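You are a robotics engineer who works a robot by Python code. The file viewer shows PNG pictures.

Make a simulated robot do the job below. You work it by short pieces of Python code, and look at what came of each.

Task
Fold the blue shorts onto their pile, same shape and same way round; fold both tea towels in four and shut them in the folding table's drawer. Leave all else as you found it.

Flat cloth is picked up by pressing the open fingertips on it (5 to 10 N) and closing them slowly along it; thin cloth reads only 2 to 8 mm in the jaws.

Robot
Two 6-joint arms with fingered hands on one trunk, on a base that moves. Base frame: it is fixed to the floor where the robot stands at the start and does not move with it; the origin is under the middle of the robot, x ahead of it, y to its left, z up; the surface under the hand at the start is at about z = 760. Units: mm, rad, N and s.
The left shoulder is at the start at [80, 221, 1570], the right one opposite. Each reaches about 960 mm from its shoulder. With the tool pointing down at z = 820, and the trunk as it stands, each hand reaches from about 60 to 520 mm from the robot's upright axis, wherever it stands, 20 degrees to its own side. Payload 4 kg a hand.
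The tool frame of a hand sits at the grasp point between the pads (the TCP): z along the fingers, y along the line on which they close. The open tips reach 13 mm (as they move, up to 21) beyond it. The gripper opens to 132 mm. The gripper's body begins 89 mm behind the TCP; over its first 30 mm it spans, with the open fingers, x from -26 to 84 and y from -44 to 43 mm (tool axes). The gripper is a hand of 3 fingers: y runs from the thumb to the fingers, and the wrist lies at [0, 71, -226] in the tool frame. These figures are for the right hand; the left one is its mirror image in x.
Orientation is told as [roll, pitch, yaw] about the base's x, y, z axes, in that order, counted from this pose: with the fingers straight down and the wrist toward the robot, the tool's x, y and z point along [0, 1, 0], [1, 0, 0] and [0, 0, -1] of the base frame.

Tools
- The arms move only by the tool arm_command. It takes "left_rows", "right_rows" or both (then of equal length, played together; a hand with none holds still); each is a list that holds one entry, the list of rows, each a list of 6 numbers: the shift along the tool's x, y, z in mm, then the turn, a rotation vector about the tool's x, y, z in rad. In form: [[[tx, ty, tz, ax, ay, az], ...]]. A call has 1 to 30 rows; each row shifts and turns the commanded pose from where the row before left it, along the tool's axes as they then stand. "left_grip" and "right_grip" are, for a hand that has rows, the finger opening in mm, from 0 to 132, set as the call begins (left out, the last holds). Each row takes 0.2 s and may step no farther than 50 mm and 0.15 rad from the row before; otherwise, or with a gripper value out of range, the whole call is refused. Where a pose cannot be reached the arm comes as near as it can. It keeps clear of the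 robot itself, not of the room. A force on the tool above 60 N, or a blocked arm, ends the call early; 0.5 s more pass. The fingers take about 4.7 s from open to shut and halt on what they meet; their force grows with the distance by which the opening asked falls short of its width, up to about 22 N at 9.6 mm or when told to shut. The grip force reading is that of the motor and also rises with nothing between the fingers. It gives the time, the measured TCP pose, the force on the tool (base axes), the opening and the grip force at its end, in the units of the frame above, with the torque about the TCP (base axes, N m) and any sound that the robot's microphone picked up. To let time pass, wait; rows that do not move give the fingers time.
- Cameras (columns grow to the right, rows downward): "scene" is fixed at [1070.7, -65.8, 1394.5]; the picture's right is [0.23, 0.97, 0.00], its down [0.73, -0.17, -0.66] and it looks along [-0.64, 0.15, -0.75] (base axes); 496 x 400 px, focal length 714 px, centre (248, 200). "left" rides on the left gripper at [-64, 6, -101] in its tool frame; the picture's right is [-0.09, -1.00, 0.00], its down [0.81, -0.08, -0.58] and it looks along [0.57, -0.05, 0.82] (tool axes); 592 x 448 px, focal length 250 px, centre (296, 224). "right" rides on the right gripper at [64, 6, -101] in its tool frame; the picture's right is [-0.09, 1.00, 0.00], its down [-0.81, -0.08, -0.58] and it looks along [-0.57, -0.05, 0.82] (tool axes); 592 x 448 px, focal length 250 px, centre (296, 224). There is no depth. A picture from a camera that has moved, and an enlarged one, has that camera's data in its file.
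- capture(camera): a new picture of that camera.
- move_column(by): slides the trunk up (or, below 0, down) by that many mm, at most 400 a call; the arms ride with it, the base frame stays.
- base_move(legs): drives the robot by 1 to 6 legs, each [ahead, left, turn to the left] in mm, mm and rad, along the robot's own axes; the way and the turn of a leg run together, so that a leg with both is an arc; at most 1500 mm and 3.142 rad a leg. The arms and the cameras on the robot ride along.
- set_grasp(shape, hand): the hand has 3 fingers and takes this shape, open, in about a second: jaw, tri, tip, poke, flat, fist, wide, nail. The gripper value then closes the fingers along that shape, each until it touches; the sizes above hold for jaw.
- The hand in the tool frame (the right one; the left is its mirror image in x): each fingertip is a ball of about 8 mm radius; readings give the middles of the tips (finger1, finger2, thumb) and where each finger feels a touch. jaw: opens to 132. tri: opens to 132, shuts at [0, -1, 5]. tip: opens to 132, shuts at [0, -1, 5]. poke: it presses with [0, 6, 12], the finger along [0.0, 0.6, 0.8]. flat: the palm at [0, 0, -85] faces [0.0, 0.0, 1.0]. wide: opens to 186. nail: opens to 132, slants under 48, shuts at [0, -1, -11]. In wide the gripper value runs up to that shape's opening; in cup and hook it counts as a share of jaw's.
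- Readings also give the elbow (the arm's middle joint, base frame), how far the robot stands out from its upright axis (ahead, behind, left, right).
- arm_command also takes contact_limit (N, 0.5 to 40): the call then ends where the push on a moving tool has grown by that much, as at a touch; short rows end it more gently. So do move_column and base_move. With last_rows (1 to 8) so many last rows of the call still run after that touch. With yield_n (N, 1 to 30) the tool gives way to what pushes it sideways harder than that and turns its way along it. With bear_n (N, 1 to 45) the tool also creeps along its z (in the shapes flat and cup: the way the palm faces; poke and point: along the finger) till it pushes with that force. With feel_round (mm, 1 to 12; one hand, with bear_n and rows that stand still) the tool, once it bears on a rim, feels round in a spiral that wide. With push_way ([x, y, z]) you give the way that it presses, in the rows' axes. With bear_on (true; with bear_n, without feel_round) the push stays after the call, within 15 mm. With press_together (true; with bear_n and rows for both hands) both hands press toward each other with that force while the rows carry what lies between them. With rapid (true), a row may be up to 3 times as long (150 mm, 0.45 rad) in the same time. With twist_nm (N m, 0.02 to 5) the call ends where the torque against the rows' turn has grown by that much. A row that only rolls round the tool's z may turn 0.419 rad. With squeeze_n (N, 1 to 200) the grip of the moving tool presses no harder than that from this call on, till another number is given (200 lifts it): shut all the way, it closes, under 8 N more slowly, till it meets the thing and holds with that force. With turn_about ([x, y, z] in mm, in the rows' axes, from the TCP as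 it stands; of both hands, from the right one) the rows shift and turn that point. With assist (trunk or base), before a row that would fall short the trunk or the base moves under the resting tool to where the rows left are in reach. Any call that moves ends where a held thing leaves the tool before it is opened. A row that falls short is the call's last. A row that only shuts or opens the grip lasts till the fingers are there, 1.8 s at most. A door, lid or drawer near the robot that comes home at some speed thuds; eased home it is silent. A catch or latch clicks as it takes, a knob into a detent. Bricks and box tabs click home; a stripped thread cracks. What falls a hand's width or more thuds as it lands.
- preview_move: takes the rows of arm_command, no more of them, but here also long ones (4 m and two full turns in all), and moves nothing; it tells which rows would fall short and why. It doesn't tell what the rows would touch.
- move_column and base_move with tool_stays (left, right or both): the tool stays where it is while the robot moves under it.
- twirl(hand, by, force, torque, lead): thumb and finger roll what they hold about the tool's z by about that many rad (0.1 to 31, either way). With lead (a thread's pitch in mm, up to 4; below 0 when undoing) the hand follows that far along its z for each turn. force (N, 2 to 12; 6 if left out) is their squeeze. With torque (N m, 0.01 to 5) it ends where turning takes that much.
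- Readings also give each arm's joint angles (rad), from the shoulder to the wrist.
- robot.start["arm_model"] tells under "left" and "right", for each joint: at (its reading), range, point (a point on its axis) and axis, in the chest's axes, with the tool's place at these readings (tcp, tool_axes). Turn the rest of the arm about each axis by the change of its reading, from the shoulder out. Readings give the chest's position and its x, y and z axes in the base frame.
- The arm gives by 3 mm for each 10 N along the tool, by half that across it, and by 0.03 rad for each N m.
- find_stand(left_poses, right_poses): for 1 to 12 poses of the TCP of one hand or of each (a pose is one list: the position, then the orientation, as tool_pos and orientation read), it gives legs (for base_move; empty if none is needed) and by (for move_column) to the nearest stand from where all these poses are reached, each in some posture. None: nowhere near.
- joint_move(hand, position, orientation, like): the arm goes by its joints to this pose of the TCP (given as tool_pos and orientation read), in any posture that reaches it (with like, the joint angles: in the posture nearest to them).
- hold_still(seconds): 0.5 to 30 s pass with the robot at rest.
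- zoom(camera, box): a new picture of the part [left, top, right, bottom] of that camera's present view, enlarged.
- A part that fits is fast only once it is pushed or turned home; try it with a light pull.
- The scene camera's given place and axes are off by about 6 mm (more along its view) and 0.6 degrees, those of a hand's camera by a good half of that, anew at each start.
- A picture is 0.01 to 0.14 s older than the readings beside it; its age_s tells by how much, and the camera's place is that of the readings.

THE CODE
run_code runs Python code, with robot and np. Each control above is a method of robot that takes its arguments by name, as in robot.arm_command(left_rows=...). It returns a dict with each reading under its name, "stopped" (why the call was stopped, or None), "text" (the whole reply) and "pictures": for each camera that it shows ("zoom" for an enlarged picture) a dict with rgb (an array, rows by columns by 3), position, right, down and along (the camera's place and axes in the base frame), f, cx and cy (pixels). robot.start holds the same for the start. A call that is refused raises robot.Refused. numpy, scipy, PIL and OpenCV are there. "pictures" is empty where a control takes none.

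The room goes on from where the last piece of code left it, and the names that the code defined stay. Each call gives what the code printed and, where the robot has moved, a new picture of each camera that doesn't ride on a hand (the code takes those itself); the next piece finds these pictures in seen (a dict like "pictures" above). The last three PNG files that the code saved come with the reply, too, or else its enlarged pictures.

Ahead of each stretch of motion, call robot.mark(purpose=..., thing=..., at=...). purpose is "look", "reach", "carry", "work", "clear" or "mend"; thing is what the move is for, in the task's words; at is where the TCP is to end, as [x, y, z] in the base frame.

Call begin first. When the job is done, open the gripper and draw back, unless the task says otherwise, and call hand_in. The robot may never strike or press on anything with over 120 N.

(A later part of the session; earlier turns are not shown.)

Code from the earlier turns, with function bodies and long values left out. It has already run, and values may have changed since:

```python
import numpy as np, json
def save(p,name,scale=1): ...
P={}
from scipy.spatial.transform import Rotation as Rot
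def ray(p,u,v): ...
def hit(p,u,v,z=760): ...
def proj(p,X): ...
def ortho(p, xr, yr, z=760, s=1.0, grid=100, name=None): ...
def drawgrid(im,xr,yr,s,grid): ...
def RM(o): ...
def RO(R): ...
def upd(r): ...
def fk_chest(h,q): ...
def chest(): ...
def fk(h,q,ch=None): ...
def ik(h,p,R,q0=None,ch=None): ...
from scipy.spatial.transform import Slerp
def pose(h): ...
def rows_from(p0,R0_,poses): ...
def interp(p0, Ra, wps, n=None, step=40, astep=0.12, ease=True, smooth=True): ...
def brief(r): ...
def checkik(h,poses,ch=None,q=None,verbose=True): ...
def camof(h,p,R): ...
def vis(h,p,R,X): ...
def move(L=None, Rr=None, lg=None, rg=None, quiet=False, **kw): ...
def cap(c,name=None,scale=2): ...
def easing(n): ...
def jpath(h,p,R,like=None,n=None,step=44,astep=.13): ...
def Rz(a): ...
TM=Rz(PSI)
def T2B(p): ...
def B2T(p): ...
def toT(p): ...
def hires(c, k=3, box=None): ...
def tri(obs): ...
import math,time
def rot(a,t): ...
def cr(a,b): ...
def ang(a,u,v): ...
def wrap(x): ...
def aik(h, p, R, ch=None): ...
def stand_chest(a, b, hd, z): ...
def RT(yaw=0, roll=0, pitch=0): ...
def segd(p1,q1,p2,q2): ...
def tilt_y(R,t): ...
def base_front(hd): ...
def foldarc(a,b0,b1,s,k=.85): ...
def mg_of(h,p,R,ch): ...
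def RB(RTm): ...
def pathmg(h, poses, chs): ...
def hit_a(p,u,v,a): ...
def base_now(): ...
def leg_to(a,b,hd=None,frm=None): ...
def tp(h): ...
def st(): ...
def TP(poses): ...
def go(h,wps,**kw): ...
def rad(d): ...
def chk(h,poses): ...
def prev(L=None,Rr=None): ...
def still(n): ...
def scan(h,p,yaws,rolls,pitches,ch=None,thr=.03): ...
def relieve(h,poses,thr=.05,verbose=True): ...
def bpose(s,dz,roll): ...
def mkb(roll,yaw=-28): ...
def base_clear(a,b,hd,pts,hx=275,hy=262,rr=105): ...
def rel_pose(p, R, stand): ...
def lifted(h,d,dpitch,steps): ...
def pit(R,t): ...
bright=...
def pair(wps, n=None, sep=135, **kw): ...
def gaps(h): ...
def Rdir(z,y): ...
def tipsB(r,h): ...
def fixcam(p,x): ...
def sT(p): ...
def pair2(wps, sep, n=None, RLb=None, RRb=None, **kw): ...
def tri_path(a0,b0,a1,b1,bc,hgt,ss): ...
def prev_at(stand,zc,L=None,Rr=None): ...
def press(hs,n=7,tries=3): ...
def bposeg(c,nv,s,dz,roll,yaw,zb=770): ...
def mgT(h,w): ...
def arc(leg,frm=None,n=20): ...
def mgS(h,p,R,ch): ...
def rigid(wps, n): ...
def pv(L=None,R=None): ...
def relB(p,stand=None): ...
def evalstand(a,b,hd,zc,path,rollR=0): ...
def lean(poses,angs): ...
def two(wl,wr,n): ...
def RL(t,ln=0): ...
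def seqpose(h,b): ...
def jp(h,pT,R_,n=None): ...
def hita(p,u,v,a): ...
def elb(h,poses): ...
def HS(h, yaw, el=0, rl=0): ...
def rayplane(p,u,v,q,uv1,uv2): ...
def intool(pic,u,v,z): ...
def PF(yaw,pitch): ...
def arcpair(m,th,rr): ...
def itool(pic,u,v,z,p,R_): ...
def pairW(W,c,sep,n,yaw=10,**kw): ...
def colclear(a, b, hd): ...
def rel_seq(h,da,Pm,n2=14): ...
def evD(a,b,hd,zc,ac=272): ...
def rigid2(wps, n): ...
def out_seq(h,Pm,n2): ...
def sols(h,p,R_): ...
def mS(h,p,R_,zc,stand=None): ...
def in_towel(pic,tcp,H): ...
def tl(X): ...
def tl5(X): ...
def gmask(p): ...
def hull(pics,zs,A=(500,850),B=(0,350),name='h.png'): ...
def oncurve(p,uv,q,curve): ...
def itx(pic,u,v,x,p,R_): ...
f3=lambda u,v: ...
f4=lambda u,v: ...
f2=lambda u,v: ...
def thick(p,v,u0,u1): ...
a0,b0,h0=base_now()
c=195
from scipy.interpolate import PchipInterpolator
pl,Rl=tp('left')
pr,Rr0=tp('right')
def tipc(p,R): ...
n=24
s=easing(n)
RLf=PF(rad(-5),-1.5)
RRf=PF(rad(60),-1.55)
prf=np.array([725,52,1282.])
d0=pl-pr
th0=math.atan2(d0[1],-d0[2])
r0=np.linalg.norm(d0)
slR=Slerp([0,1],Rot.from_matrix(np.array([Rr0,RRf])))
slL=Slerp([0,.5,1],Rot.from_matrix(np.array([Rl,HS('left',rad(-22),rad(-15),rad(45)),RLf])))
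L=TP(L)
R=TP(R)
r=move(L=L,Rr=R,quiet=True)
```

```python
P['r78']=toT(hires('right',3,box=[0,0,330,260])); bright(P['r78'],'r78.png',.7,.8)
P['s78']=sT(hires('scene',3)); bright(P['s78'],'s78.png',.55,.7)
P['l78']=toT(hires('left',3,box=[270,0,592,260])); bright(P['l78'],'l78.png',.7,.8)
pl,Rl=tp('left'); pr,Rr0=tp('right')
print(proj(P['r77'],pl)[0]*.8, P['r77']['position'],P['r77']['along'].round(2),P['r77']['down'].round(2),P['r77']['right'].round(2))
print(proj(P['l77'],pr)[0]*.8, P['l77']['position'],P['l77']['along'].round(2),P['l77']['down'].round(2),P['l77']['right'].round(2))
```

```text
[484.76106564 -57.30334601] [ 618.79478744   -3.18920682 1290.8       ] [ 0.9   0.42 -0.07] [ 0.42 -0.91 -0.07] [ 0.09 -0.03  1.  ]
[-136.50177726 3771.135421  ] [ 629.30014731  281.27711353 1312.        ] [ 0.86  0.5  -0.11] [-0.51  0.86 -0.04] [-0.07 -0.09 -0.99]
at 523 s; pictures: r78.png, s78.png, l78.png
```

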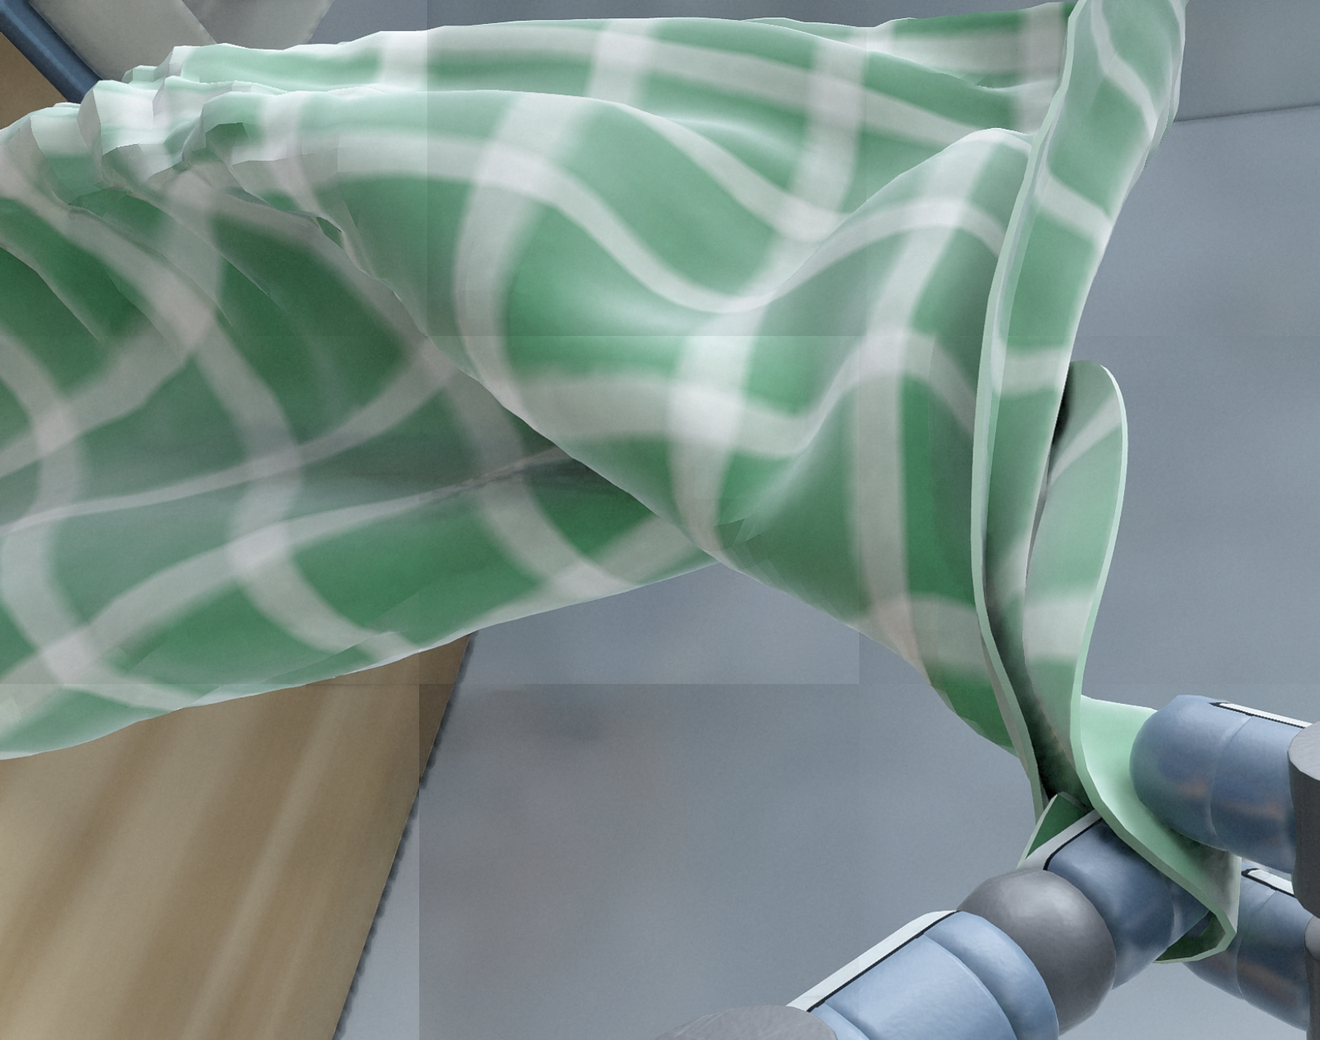

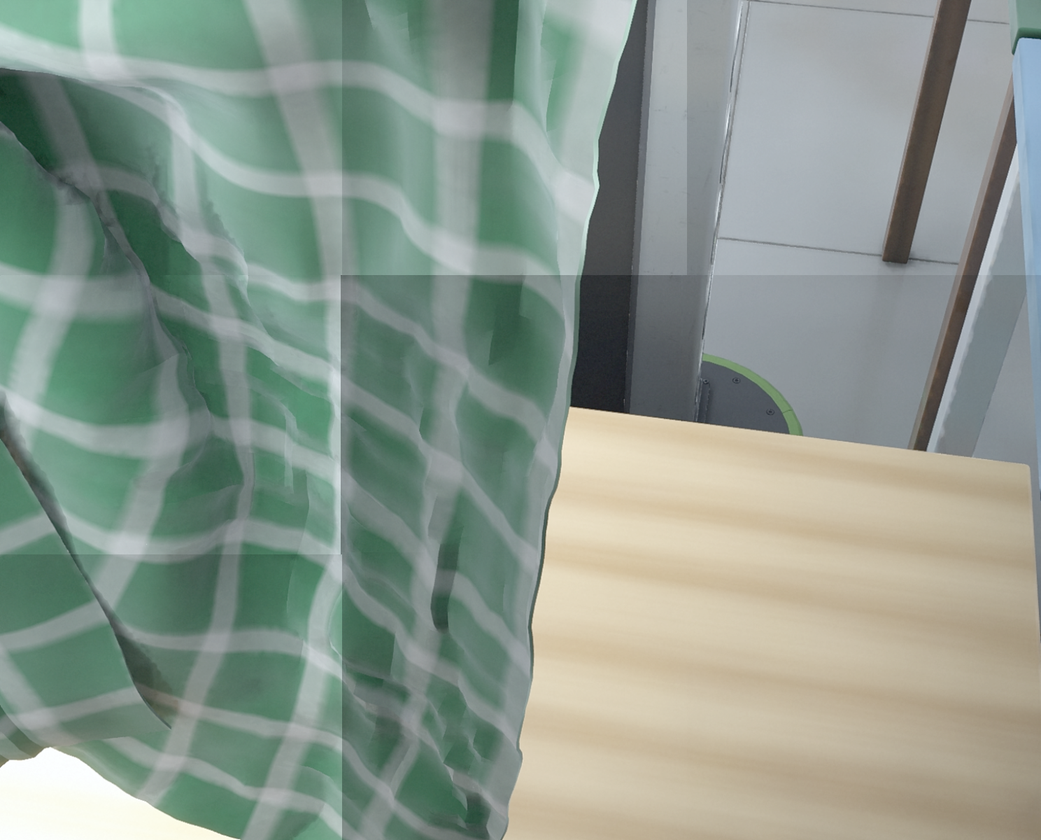

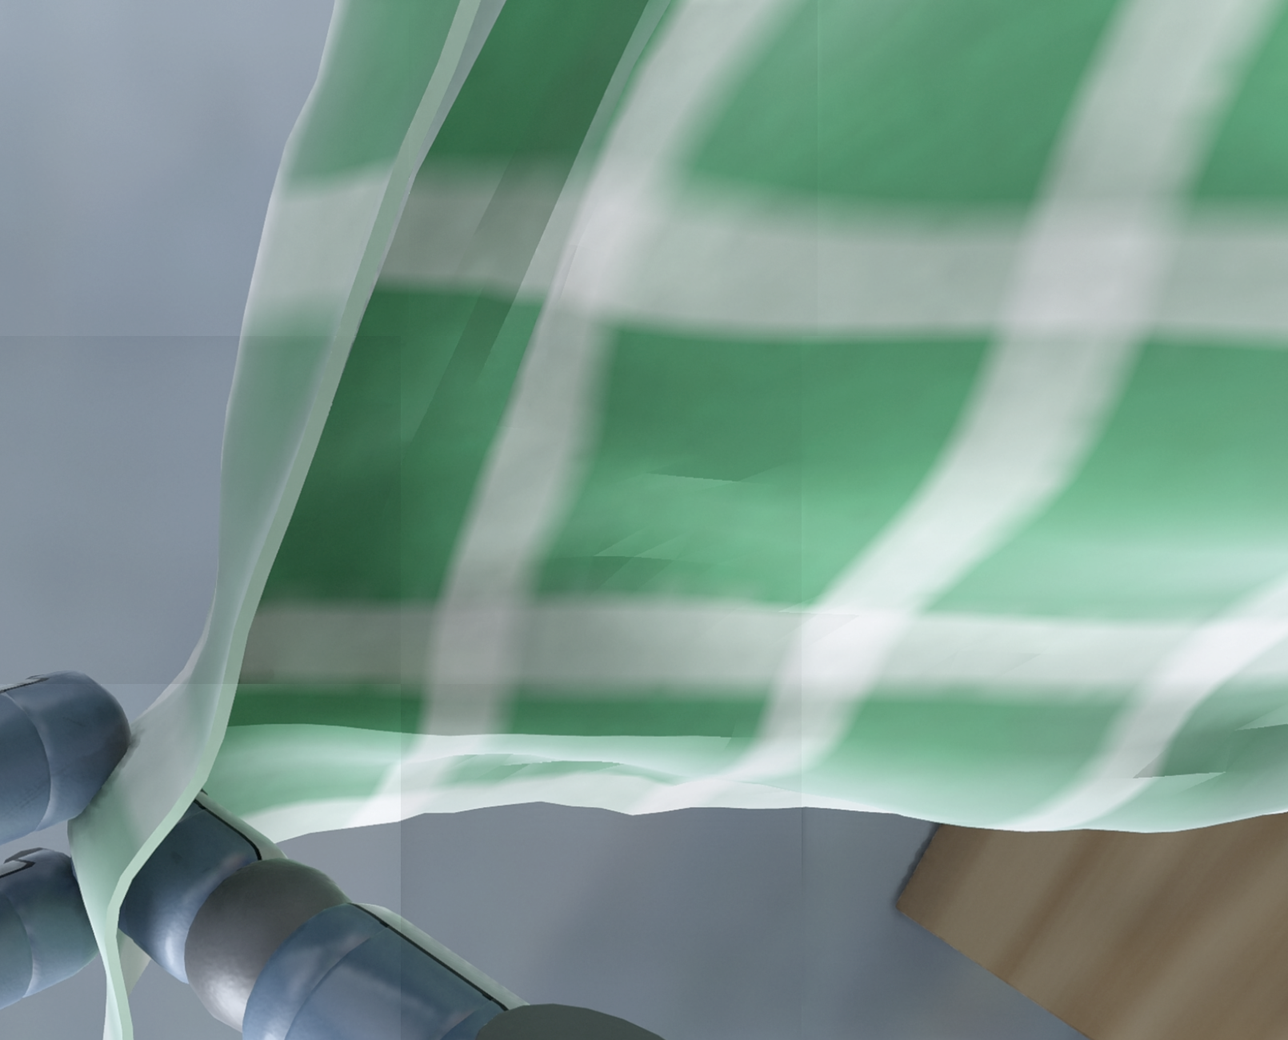

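```python
c=195
for zc in(1584,1500):
  print('trunk',zc)
  for (a,z,el) in[(540,1280,5),(540,1250,0),(620,1170,-15),(700,1090,-30),(795,1000,-42),(690,900,-45),(585,795,-48)]:
    print(' ',a,z,'R:',end=' ')
    for y in(35,50,65):
        print('y%d'%y,[mS('right',(a,c-148,z),HS('right',rad(y),rad(el),rad(rl)),zc) for rl in(50,65,80,95)],end=' ')
    print()
```

```text
trunk 1584
  540 1280 R: y35 [0.36, 0.49, 0.49, 0.41] y50 [0.16, 0.3, 0.45, 0.5] y65 [-0.0, 0.14, 0.29, 0.44] 
  540 1250 R: y35 [0.34, 0.47, 0.56, 0.5] y50 [0.13, 0.26, 0.41, 0.58] y65 [-0.05, 0.09, 0.24, 0.4] 
  620 1170 R: y35 [0.5, 0.64, 0.74, 0.71] y50 [0.22, 0.36, 0.51, 0.69] y65 [-0.02, 0.11, 0.27, 0.43] 
  700 1090 R: y35 [0.63, 0.78, 0.96, 0.95] y50 [0.33, 0.47, 0.63, 0.81] y65 [0.07, 0.2, 0.35, 0.52] 
  795 1000 R: y35 [0.75, 0.85, 0.91, 0.96] y50 [0.43, 0.53, 0.64, 0.74] y65 [-9, -9, -9, 0.25] 
  690 900 R: y35 [0.73, 0.78, 0.82, 0.87] y50 [0.44, 0.5, 0.59, 0.68] y65 [-9, -9, -9, 0.26] 
  585 795 R: y35 [0.29, 0.3, 0.36, 0.43] y50 [-9, -9, -9, -9] y65 [-9, -9, -9, -9] 
trunk 1500
  540 1280 R: y35 [0.3, 0.29, 0.28, 0.26] y50 [0.32, 0.41, 0.39, 0.35] y65 [0.17, 0.31, 0.47, 0.48] 
  540 1250 R: y35 [0.32, 0.32, 0.31, 0.28] y50 [0.27, 0.41, 0.41, 0.38] y65 [0.11, 0.25, 0.4, 0.51] 
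  620 1170 R: y35 [0.51, 0.51, 0.49, 0.46] y50 [0.29, 0.45, 0.61, 0.58] y65 [0.06, 0.21, 0.37, 0.54] 
  700 1090 R: y35 [0.64, 0.75, 0.72, 0.69] y50 [0.34, 0.5, 0.67, 0.83] y65 [0.08, 0.23, 0.39, 0.56] 
  795 1000 R: y35 [0.72, 0.89, 1.08, 1.12] y50 [0.44, 0.59, 0.76, 0.94] y65 [0.2, 0.32, 0.47, 0.64] 
  690 900 R: y35 [0.7, 0.85, 1.03, 1.07] y50 [0.42, 0.55, 0.71, 0.89] y65 [0.19, 0.3, 0.44, 0.6] 
  585 795 R: y35 [0.67, 0.79, 0.94, 0.94] y50 [0.42, 0.52, 0.65, 0.81] y65 [0.24, 0.32, 0.42, 0.56]
at 523 s; pictures: none, as the robot has not moved
```

```python
pl,Rl=tp('left'); pr,Rr0=tp('right')
n=26; s=easing(n); L=[];R=[]
plf=np.array([548,341,1290.]); prf=np.array([542,50,1274.])
slL=Slerp([0,1],Rot.from_matrix(np.array([Rl,PF(rad(-10),-1.65)])))
for t in s:
    t=min(t,1)
    L.append((pl+(plf-pl)*t,slL(t).as_matrix())); R.append((pr+(prf-pr)*t,HS('right',rad(60-10*t),rad(-1.2+3*t),rad(-90+175*t))))
L=TP(L);R=TP(R); chk('left',L); chk('right',R); t_=pv(L,R); print(t_); print([tuple(map(int,e)) for e in elb('right',R[::4])])
print(np.degrees(Rot.from_matrix(Rr0.T@TM.T@R[0][1]).magnitude()))
if t_=='ok':
    robot.mark(purpose='work',thing='green tea towel, spread',at=R[-1][0].tolist())
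    r=move(L=L,Rr=R,quiet=True); print(r['stopped']); st(); print(gaps('left'),gaps('right'))
    P['l79']=toT(hires('left',2)); bright(P['l79'],'l79.png',.7,.7)
    P['r79']=toT(hires('right',2)); bright(P['r79'],'r79.png',.7,.9)
    P['s79']=sT(hires('scene',2)); bright(P['s79'],'s79.png',.6,1)
```

```text
left 26 rows, min margin 0.01 max joint step 0.03
right 26 rows, min margin -0.11 max joint step 0.12
right hand would fall short: row 6, 7, 8, 9, 10, 11, 13 (row 6: joint 5 at its end (1 is at the shoulder); short by 5.0 mm and 0.07 rad; another postu
[(200, -262), (193, -265), (176, -262), (147, -252), (106, -234), (57, -206), (6, -174)]
3.181035833790102
at 523 s; pictures: scene
```

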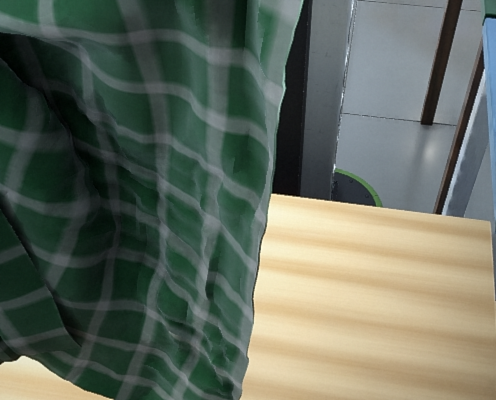

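```python
def rollpath(af,c,ymid,yf,zl=1290,n=26,elf=2):
    s=np.clip(easing(n),0,1); L=[];R=[]
    plf=np.array([af+6,c+146,zl]); prf=np.array([af,c-146,zl-16.])
    slL=Slerp([0,1],Rot.from_matrix(np.array([Rl,PF(rad(-10),-1.6)])))
    yy=PchipInterpolator([0,.3,.6,1],[60,ymid,ymid,yf])
    for t in s:
        L.append((pl+(plf-pl)*t,slL(t).as_matrix())); R.append((pr+(prf-pr)*t,HS('right',rad(float(yy(t))),rad(-1.2+(elf+1.2)*t),rad(-90+175*t))))
    return TP(L),TP(R)
for af,c_,ym,yf in[(575,205,35,40),(575,195,35,35),(590,205,35,45),(590,215,35,45),(600,215,35,50)]:
    L,R=rollpath(af,c_,ym,yf,n=28); print(af,c_,ym,yf); chk('left',L); chk('right',R); print(pv(L,R),[tuple(map(int,e)) for e in elb('right',R[-5::2])])
for zc in(1584,1520):
  for (a,z,el) in[(840,1005,-35),(840,1005,-45),(740,900,-45),(630,795,-48)]:
    print(zc,a,z,[mS('right',(a,205-146,z),HS('right',rad(y),rad(el),rad(85)),zc) for y in(35,42,50)],[mS('left',(a,205+146,z),PF(rad(-10),t),zc) for t in(-1.1,-.9)])
```

```text
575 205 35 40
left 28 rows, min margin 0.03 max joint step 0.02
right 28 rows, min margin 0.23 max joint step 0.15
ok [(11, -189), (-6, -181), (-18, -177)]
575 195 35 35
left 28 rows, min margin 0.03 max joint step 0.02
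right 28 rows, min margin 0.23 max joint step 0.15
ok [(5, -185), (-15, -176), (-30, -171)]
590 205 35 45
left 28 rows, min margin 0.06 max joint step 0.02
right 28 rows, min margin 0.23 max joint step 0.15
ok [(30, -198), (19, -193), (11, -189)]
590 215 35 45
left 28 rows, min margin 0.05 max joint step 0.02
right 28 rows, min margin 0.23 max joint step 0.15
ok [(27, -198), (14, -193), (6, -190)]
600 215 35 50
left 28 rows, min margin 0.07 max joint step 0.02
right 28 rows, min margin 0.23 max joint step 0.15
ok [(43, -205), (37, -202), (32, -200)]
1584 840 1005 [0.61, 0.42, -9] [0.92, 0.68]
1584 840 1005 [0.78, 0.65, 0.44] [0.92, 0.68]
1584 740 900 [0.62, 0.49, 0.2] [0.97, 0.9]
1584 630 795 [-9, -9, -9] [0.71, 0.8]
1520 840 1005 [0.96, 0.86, 0.69] [0.73, 0.49]
1520 840 1005 [1.06, 0.97, 0.84] [0.73, 0.49]
1520 740 900 [1.02, 0.94, 0.82] [0.97, 0.69]
1520 630 795 [0.83, 0.77, 0.66] [1.02, 0.99]
at 523 s; pictures: scene
```

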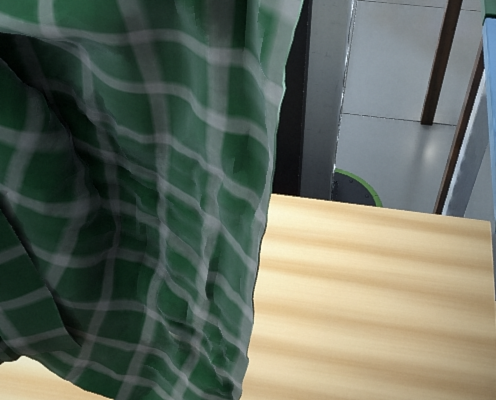

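```python
L,R=rollpath(588,205,35,45,zl=1285,n=28); t_=pv(L,R); print(t_)
if t_=='ok':
    robot.mark(purpose='work',thing='green tea towel, spread',at=R[-1][0].tolist())
    r=move(L=L,Rr=R,quiet=True); print(r['stopped']); st(); print(gaps('left'),gaps('right'))
    P['l79']=toT(hires('left',2)); bright(P['l79'],'l79.png',.7,.7)
    P['r79']=toT(hires('right',2)); bright(P['r79'],'r79.png',.7,.9)
    P['s79']=sT(hires('scene',2)); bright(P['s79'],'s79.png',.6,1)
```

```text
ok
None
base T 112 226 -0.1 chest z 1583.4
  left T [ 593.3  352.  1285.2] rpy deg [-178.6  -88.3  168.7] open 0.0 F [3.1, -1.1, 2.4] q [-0.316, -0.485, 0.0, 2.508, -0.126, -1.127, 0.145]
  right T [ 586.9   60.2 1270.3] rpy deg [110.6  84.4 -24.6] open 0.0 F [-2.0, 0.0, -0.4] q [0.422, -0.319, 0.0, 1.934, 2.313, -1.33, 1.288]
[0.4, 0.6] [-2.7, -1.4]
at 531 s; pictures: scene, l79.png, r79.png, s79.png
```

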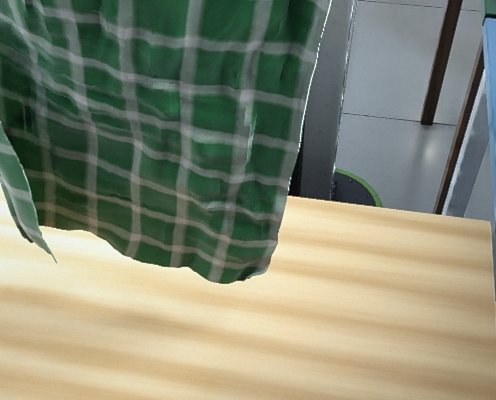

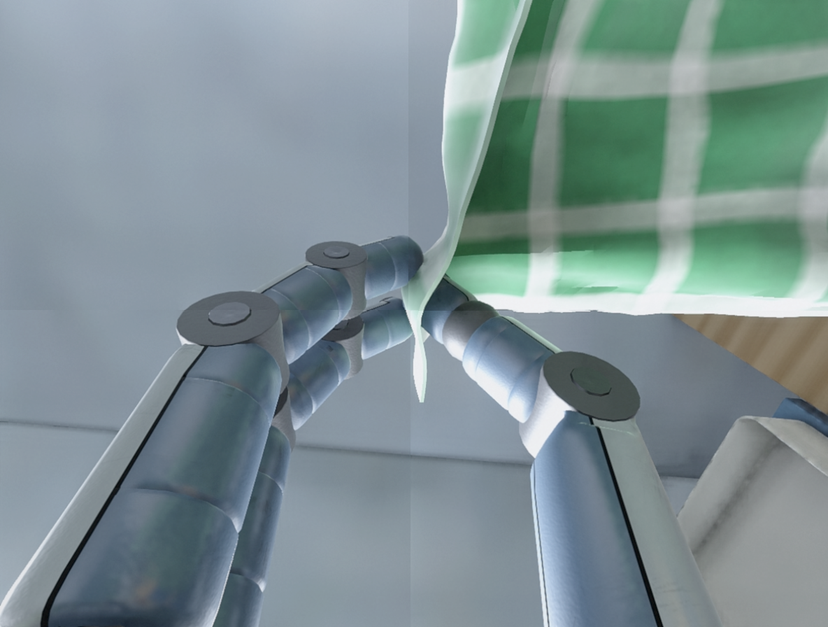

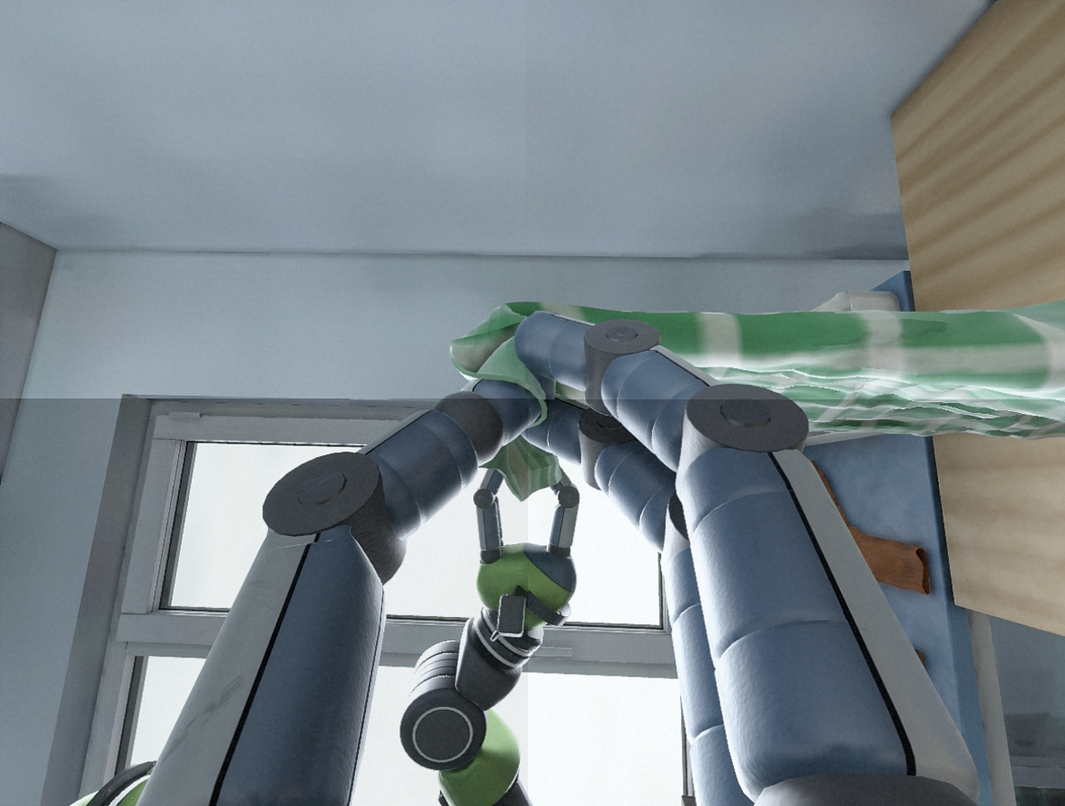

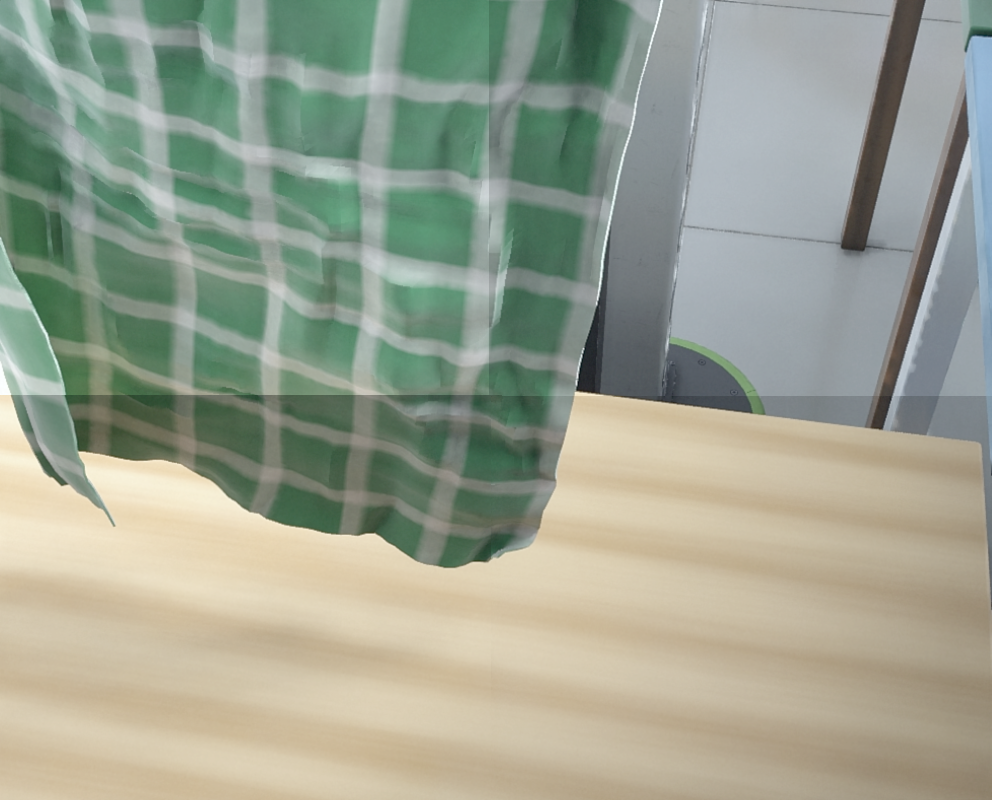

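```python
st()
P['r80']=toT(hires('right',2,box=[220,140,400,300])); bright(P['r80'],'r80.png',.7,1.2)
P['r81']=toT(hires('right',2,box=[380,130,592,290])); bright(P['r81'],'r81.png',.7,1)
P['s80']=sT(hires('scene',2,box=[0,60,200,300])); bright(P['s80'],'s80.png',.6,1)
for uv in[(114,525),(60,485),(75,452),(180,462),(260,513),(380,535),(450,567),(535,545)]:
    print(uv,[hit(P['s79'],*uv,z).round().tolist() for z in(780,800,820)])
```

```text
base T 112 226 -0.1 chest z 1583.4
  left T [ 593.3  352.  1285.2] rpy deg [-178.6  -88.3  168.7] open 0.0 F [3.1, -1.1, 2.4] q [-0.316, -0.485, 0.0, 2.508, -0.126, -1.127, 0.145]
  right T [ 586.9   60.2 1270.3] rpy deg [110.6  84.4 -24.6] open 0.0 F [-2.0, 0.0, -0.4] q [0.422, -0.319, 0.0, 1.934, 2.313, -1.33, 1.288]
(114, 525) [[590.0, 81.0, 780.0], [604.0, 90.0, 800.0], [617.0, 100.0, 820.0]]
(60, 485) [[569.0, 42.0, 780.0], [583.0, 52.0, 800.0], [597.0, 63.0, 820.0]]
(75, 452) [[545.0, 41.0, 780.0], [560.0, 52.0, 800.0], [575.0, 63.0, 820.0]]
(180, 462) [[542.0, 102.0, 780.0], [557.0, 111.0, 800.0], [572.0, 120.0, 820.0]]
(260, 513) [[569.0, 157.0, 780.0], [583.0, 164.0, 800.0], [597.0, 171.0, 820.0]]
(380, 535) [[572.0, 224.0, 780.0], [586.0, 229.0, 800.0], [600.0, 234.0, 820.0]]
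(450, 567) [[586.0, 266.0, 780.0], [600.0, 269.0, 800.0], [613.0, 273.0, 820.0]]
(535, 545) [[564.0, 307.0, 780.0], [579.0, 310.0, 800.0], [593.0, 312.0, 820.0]]
at 533 s; pictures: r80.png, r81.png, s80.png
```

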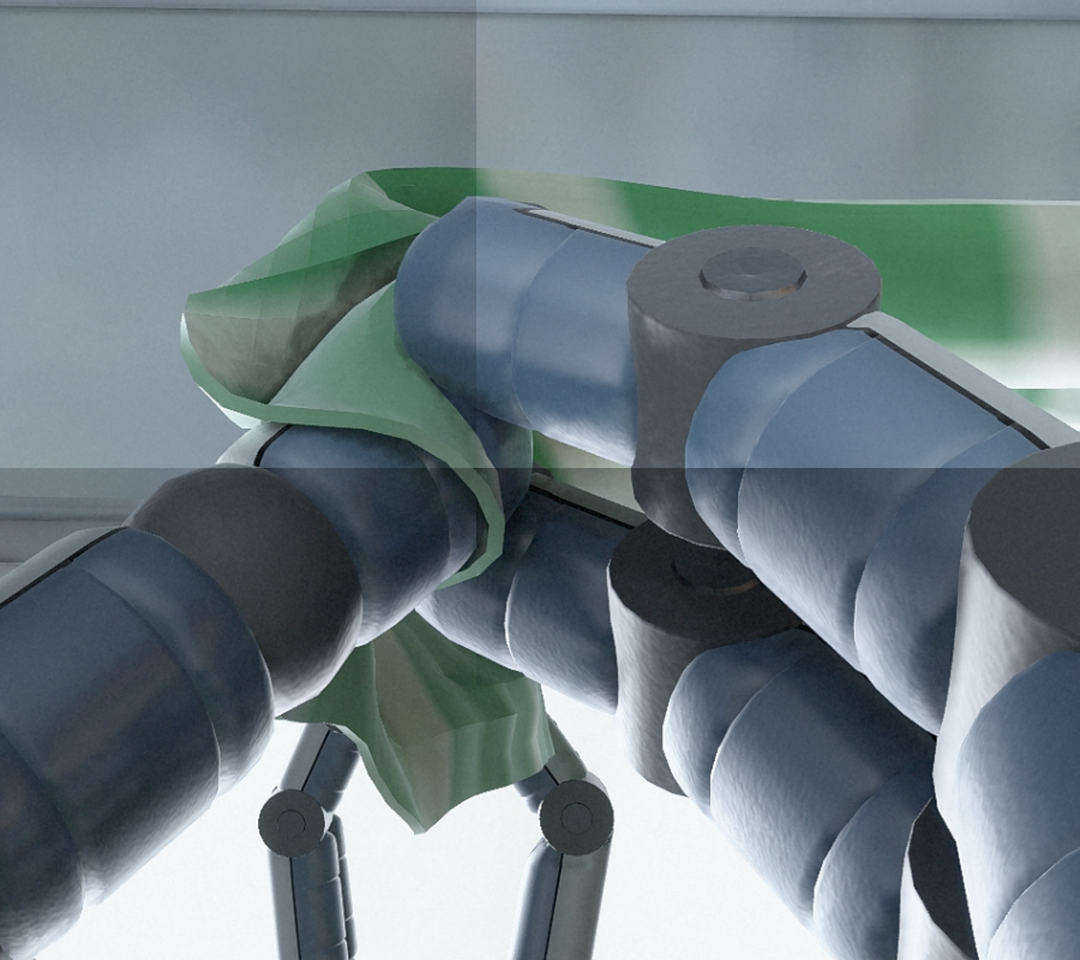

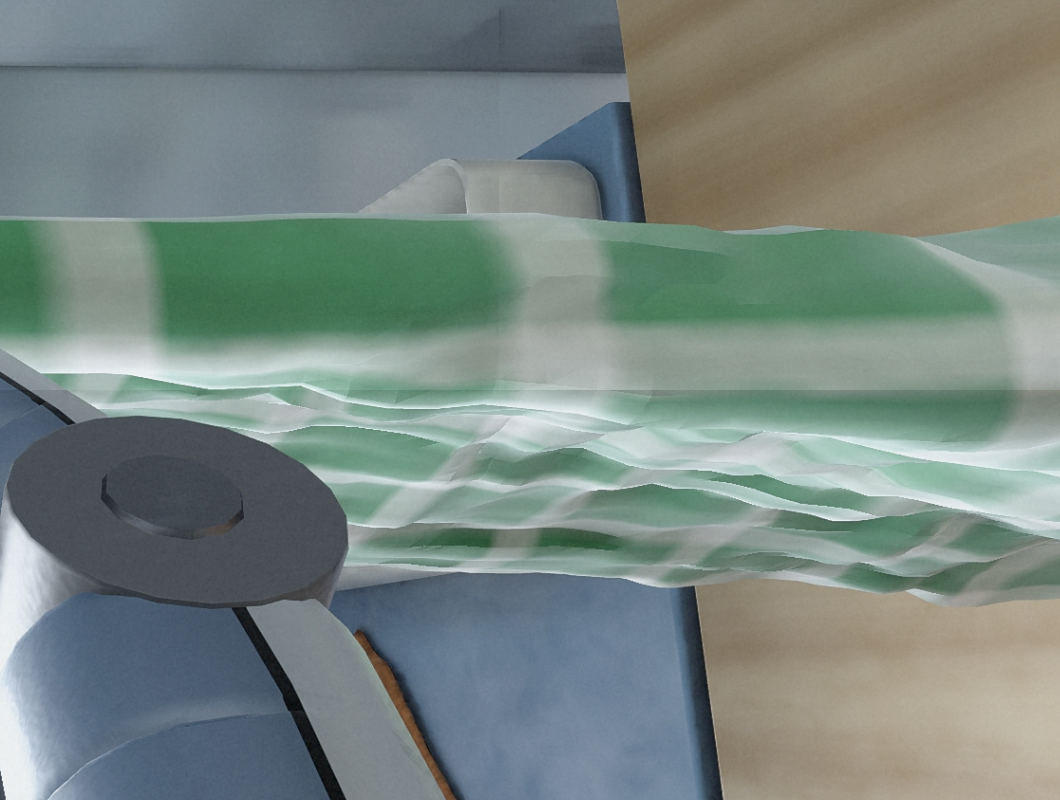

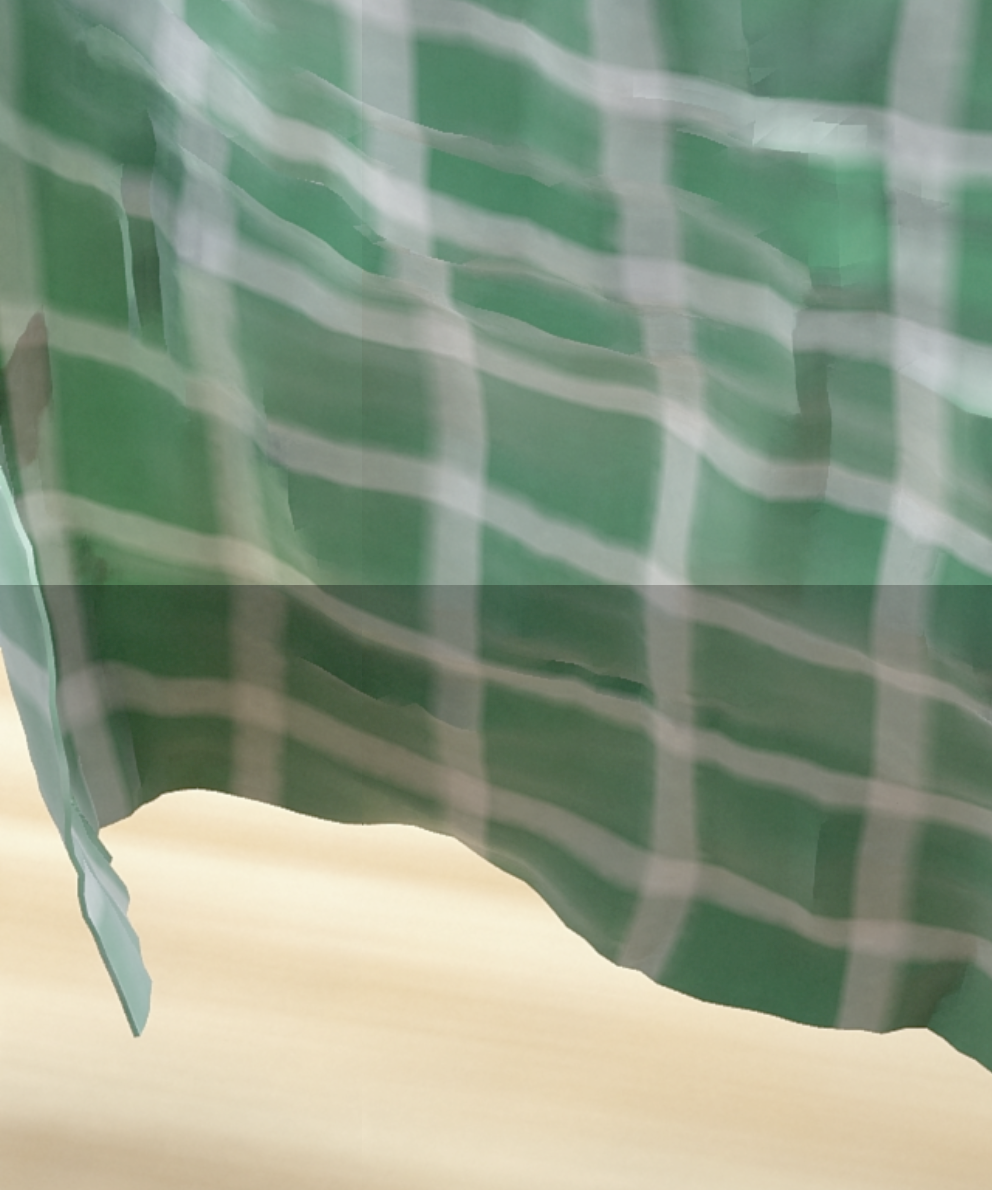

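```python
for zc in(1584,):
  for (a,z,el) in[(587,1270,2),(587,1230,-5),(660,1150,-15),(740,1070,-25),(830,990,-35)]:
    print(' ',a,z,'R:',end=' ')
    for y in(45,60,75):
        print('y%d'%y,[mS('right',(a,55,z),HS('right',rad(y),rad(el),rad(rl)),zc) for rl in(100,120,140,160,180)],end=' ')
    print()
```

```text
587 1270 R: y45 [0.51, 0.5, 0.47, 0.37, 0.27] y60 [0.57, 0.64, 0.57, 0.11, 0.18] y75 [0.44, 0.64, 0.44, 0.01, 0.16] 
  587 1230 R: y45 [0.64, 0.58, 0.5, 0.32, 0.3] y60 [0.59, 0.69, 0.6, 0.15, 0.13] y75 [0.38, 0.59, 0.49, 0.08, 0.09] 
  660 1150 R: y45 [0.76, 0.75, 0.76, 0.26, 0.49] y60 [0.61, 0.85, 0.75, 0.25, 0.09] y75 [0.36, 0.59, 0.68, 0.25, -0.06] 
  740 1070 R: y45 [0.86, 0.83, 0.93, 0.25, 0.65] y60 [0.65, 0.91, 0.92, 0.39, 0.03] y75 [0.37, 0.61, 0.85, 0.47, -0.05] 
  830 990 R: y45 [0.41, 0.61, 0.76, 0.66, 0.77] y60 [-9, -9, 0.46, 0.66, -0.08] y75 [-9, -9, -9, -9, 0.37]
at 533 s; pictures: none, as the robot has not moved
```

```python
pr,Rr0=tp('right'); n=10; s=np.clip(easing(n),0,1)
R=TP([(pr+np.array([0,-8,-6.])*t,HS('right',rad(45+10*t),rad(2-4*t),rad(85+62*t))) for t in s]); chk('right',R); t_=pv(R=R); print(t_,[tuple(map(int,e)) for e in elb('right',R[-5::2])])
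if t_=='ok':
    robot.mark(purpose='work',thing='green tea towel, spread',at=R[-1][0].tolist())
    r=move(Rr=R,quiet=True); print(r['stopped']); st(); print(gaps('left'),gaps('right'))
    P['r82']=toT(hires('right',2)); bright(P['r82'],'r82.png',.7,.9)
    P['s82']=sT(hires('scene',2)); bright(P['s82'],'s82.png',.6,1)
```

```text
right 10 rows, min margin 0.46 max joint step 0.18
ok [(-10, -179), (-13, -176), (-13, -175)]
None
base T 112 226 -0.1 chest z 1583.4
  left T [ 593.3  352.1 1285.2] rpy deg [-178.5  -88.3  168.7] open 0.0 F [3.1, -0.9, 2.5] q [-0.316, -0.485, 0.0, 2.508, -0.126, -1.129, 0.145]
  right T [ 587.2   52.3 1264. ] rpy deg [-87.5  32.7 146.1] open 0.0 F [-2.7, 0.2, -0.8] q [0.456, -0.387, 0.0, 2.105, 1.883, -0.801, 2.548]
[0.4, 0.6] [-2.7, -1.4]
at 537 s; pictures: scene, r82.png, s82.png
```

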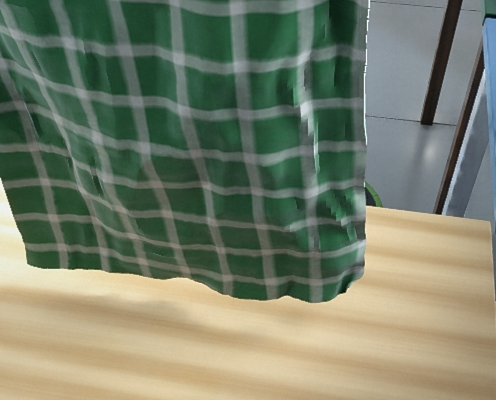

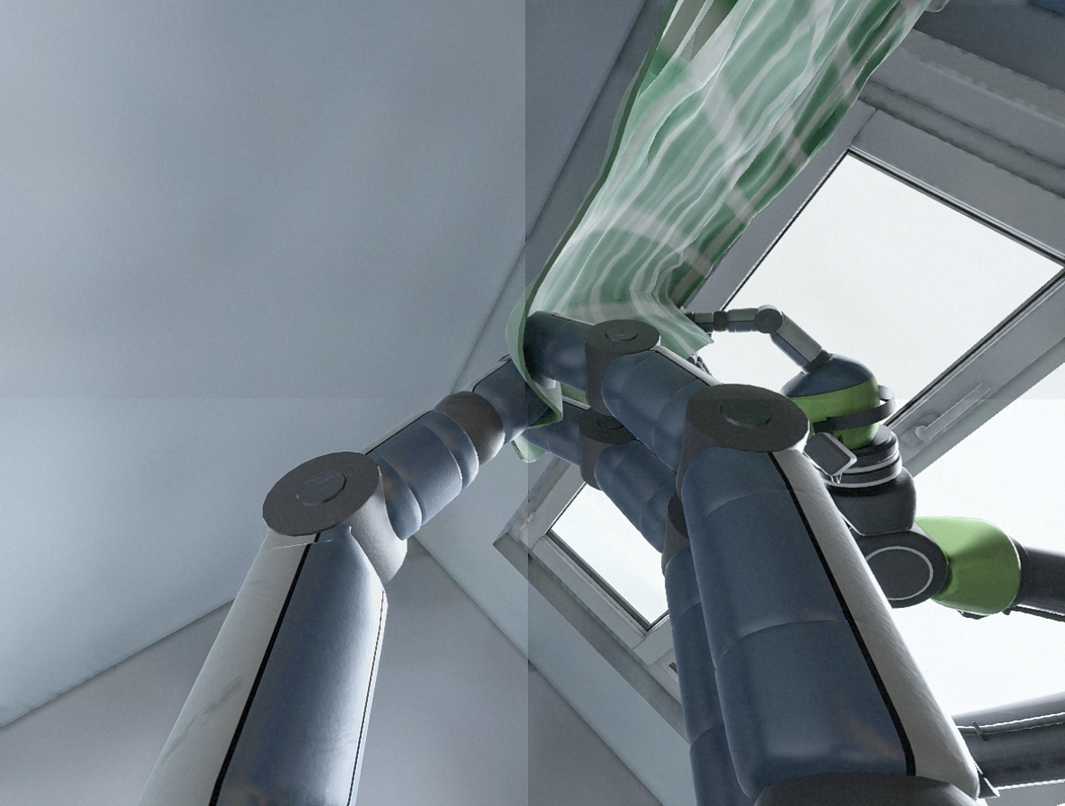

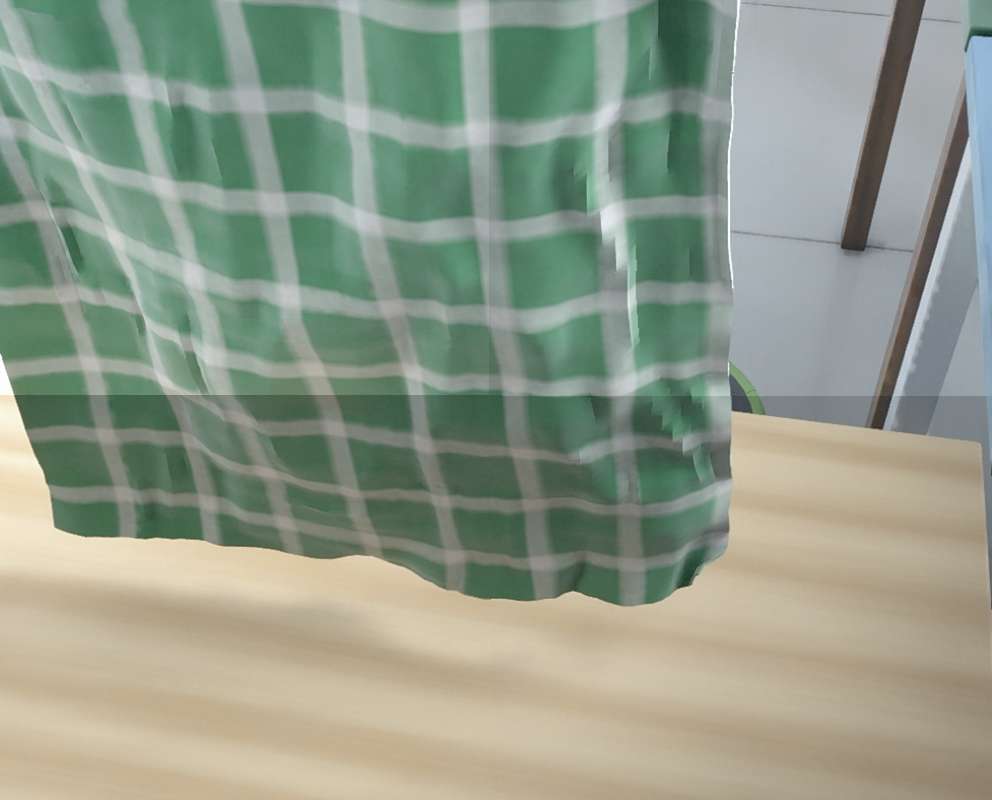

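```python
for uv in[(54,527),(210,545),(370,556),(460,595),(630,605),(695,582),(728,552)]:
    print(uv,[hit(P['s82'],*uv,z).round().tolist() for z in(790,810,830)])
pl,Rl=tp('left'); pr,Rr0=tp('right')
def lay(W,n):
    # W: (da, zl, left pitch, right yaw, el, rl)
    L=go('left',[([593+d,352,z],PF(rad(-10),t)) for d,z,t,y,e,rl in W],n=n,smooth=False)
    R=go('right',[([587+d,52,z-21],HS('right',rad(y),rad(e),rad(rl))) for d,z,t,y,e,rl in W],n=n,smooth=False)
    return L,R
W=[(-5,1240,-1.6,55,-4,147),(80,1150,-1.4,54,-14,143),(165,1065,-1.2,50,-24,138),(240,990,-1.0,46,-34,130)]
L,R=lay(W,22); chk('left',L); chk('right',R); print(pv(L,R),[tuple(map(int,e)) for e in elb('right',R[::3])])
```

```text
(54, 527) [[604.0, 55.0, 790.0], [617.0, 65.0, 810.0], [630.0, 76.0, 830.0]]
(210, 545) [[601.0, 140.0, 790.0], [614.0, 148.0, 810.0], [627.0, 155.0, 830.0]]
(370, 556) [[593.0, 225.0, 790.0], [607.0, 230.0, 810.0], [620.0, 235.0, 830.0]]
(460, 595) [[609.0, 276.0, 790.0], [622.0, 279.0, 810.0], [635.0, 282.0, 830.0]]
(630, 605) [[600.0, 362.0, 790.0], [613.0, 362.0, 810.0], [627.0, 363.0, 830.0]]
(695, 582) [[580.0, 393.0, 790.0], [594.0, 392.0, 810.0], [608.0, 392.0, 830.0]]
(728, 552) [[559.0, 408.0, 790.0], [573.0, 407.0, 810.0], [588.0, 406.0, 830.0]]
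left 22 rows, min margin 0.09 max joint step 0.1
right 22 rows, min margin 0.48 max joint step 0.12
ok [(-14, -174), (-6, -179), (26, -198), (63, -214), (101, -226), (146, -236), (201, -244), (259, -251)]
at 538 s; pictures: scene
```

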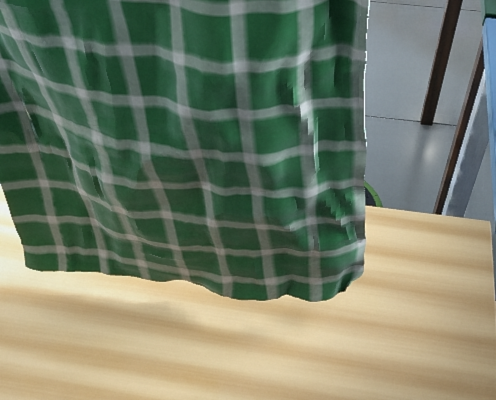

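```python
def lay(W,n,dz=14):
    L=go('left',[([593+d,352,z],PF(rad(-10),t)) for d,z,t,y,e,rl in W],n=n,smooth=False)
    R=go('right',[([587+d,52,z-dz],HS('right',rad(y),rad(e),rad(rl))) for d,z,t,y,e,rl in W],n=n,smooth=False)
    return L,R
W=[(-6,1243,-1.6,55,-4,147),(85,1158,-1.4,54,-14,143),(170,1072,-1.2,50,-24,138),(245,992,-1.0,46,-34,130)]
L,R=lay(W,24); t_=pv(L,R); print(t_)
if t_=='ok':
    robot.mark(purpose='work',thing='green tea towel, first fold',at=R[-1][0].tolist())
    r=move(L=L,Rr=R,quiet=True); print(r['stopped']); st(); print(gaps('left'),gaps('right'))
    P['s83']=sT(hires('scene',2)); bright(P['s83'],'s83.png',.6,1)
    P['r83']=toT(hires('right',2)); bright(P['r83'],'r83.png',.7,.8)
    P['l83']=toT(hires('left',2)); bright(P['l83'],'l83.png',.7,.8)
```

```text
ok
None
base T 112 226 -0.1 chest z 1583.4
  left T [838.2 351.5 992.3] rpy deg [  0.3 -57.3 -10.5] open 0.0 F [1.3, -0.5, 1.3] q [-0.14, 0.333, 0.0, 1.155, 0.009, -1.183, -0.04]
  right T [832.6  52.5 977.8] rpy deg [-43.9  39.5 169.7] open 0.0 F [-2.2, -1.1, 0.4] q [0.171, 0.37, 0.0, 0.737, 2.183, -0.696, 1.384]
[0.3, -1.0] [-2.5, -2.1]
at 544 s; pictures: scene, s83.png, r83.png, l83.png
```

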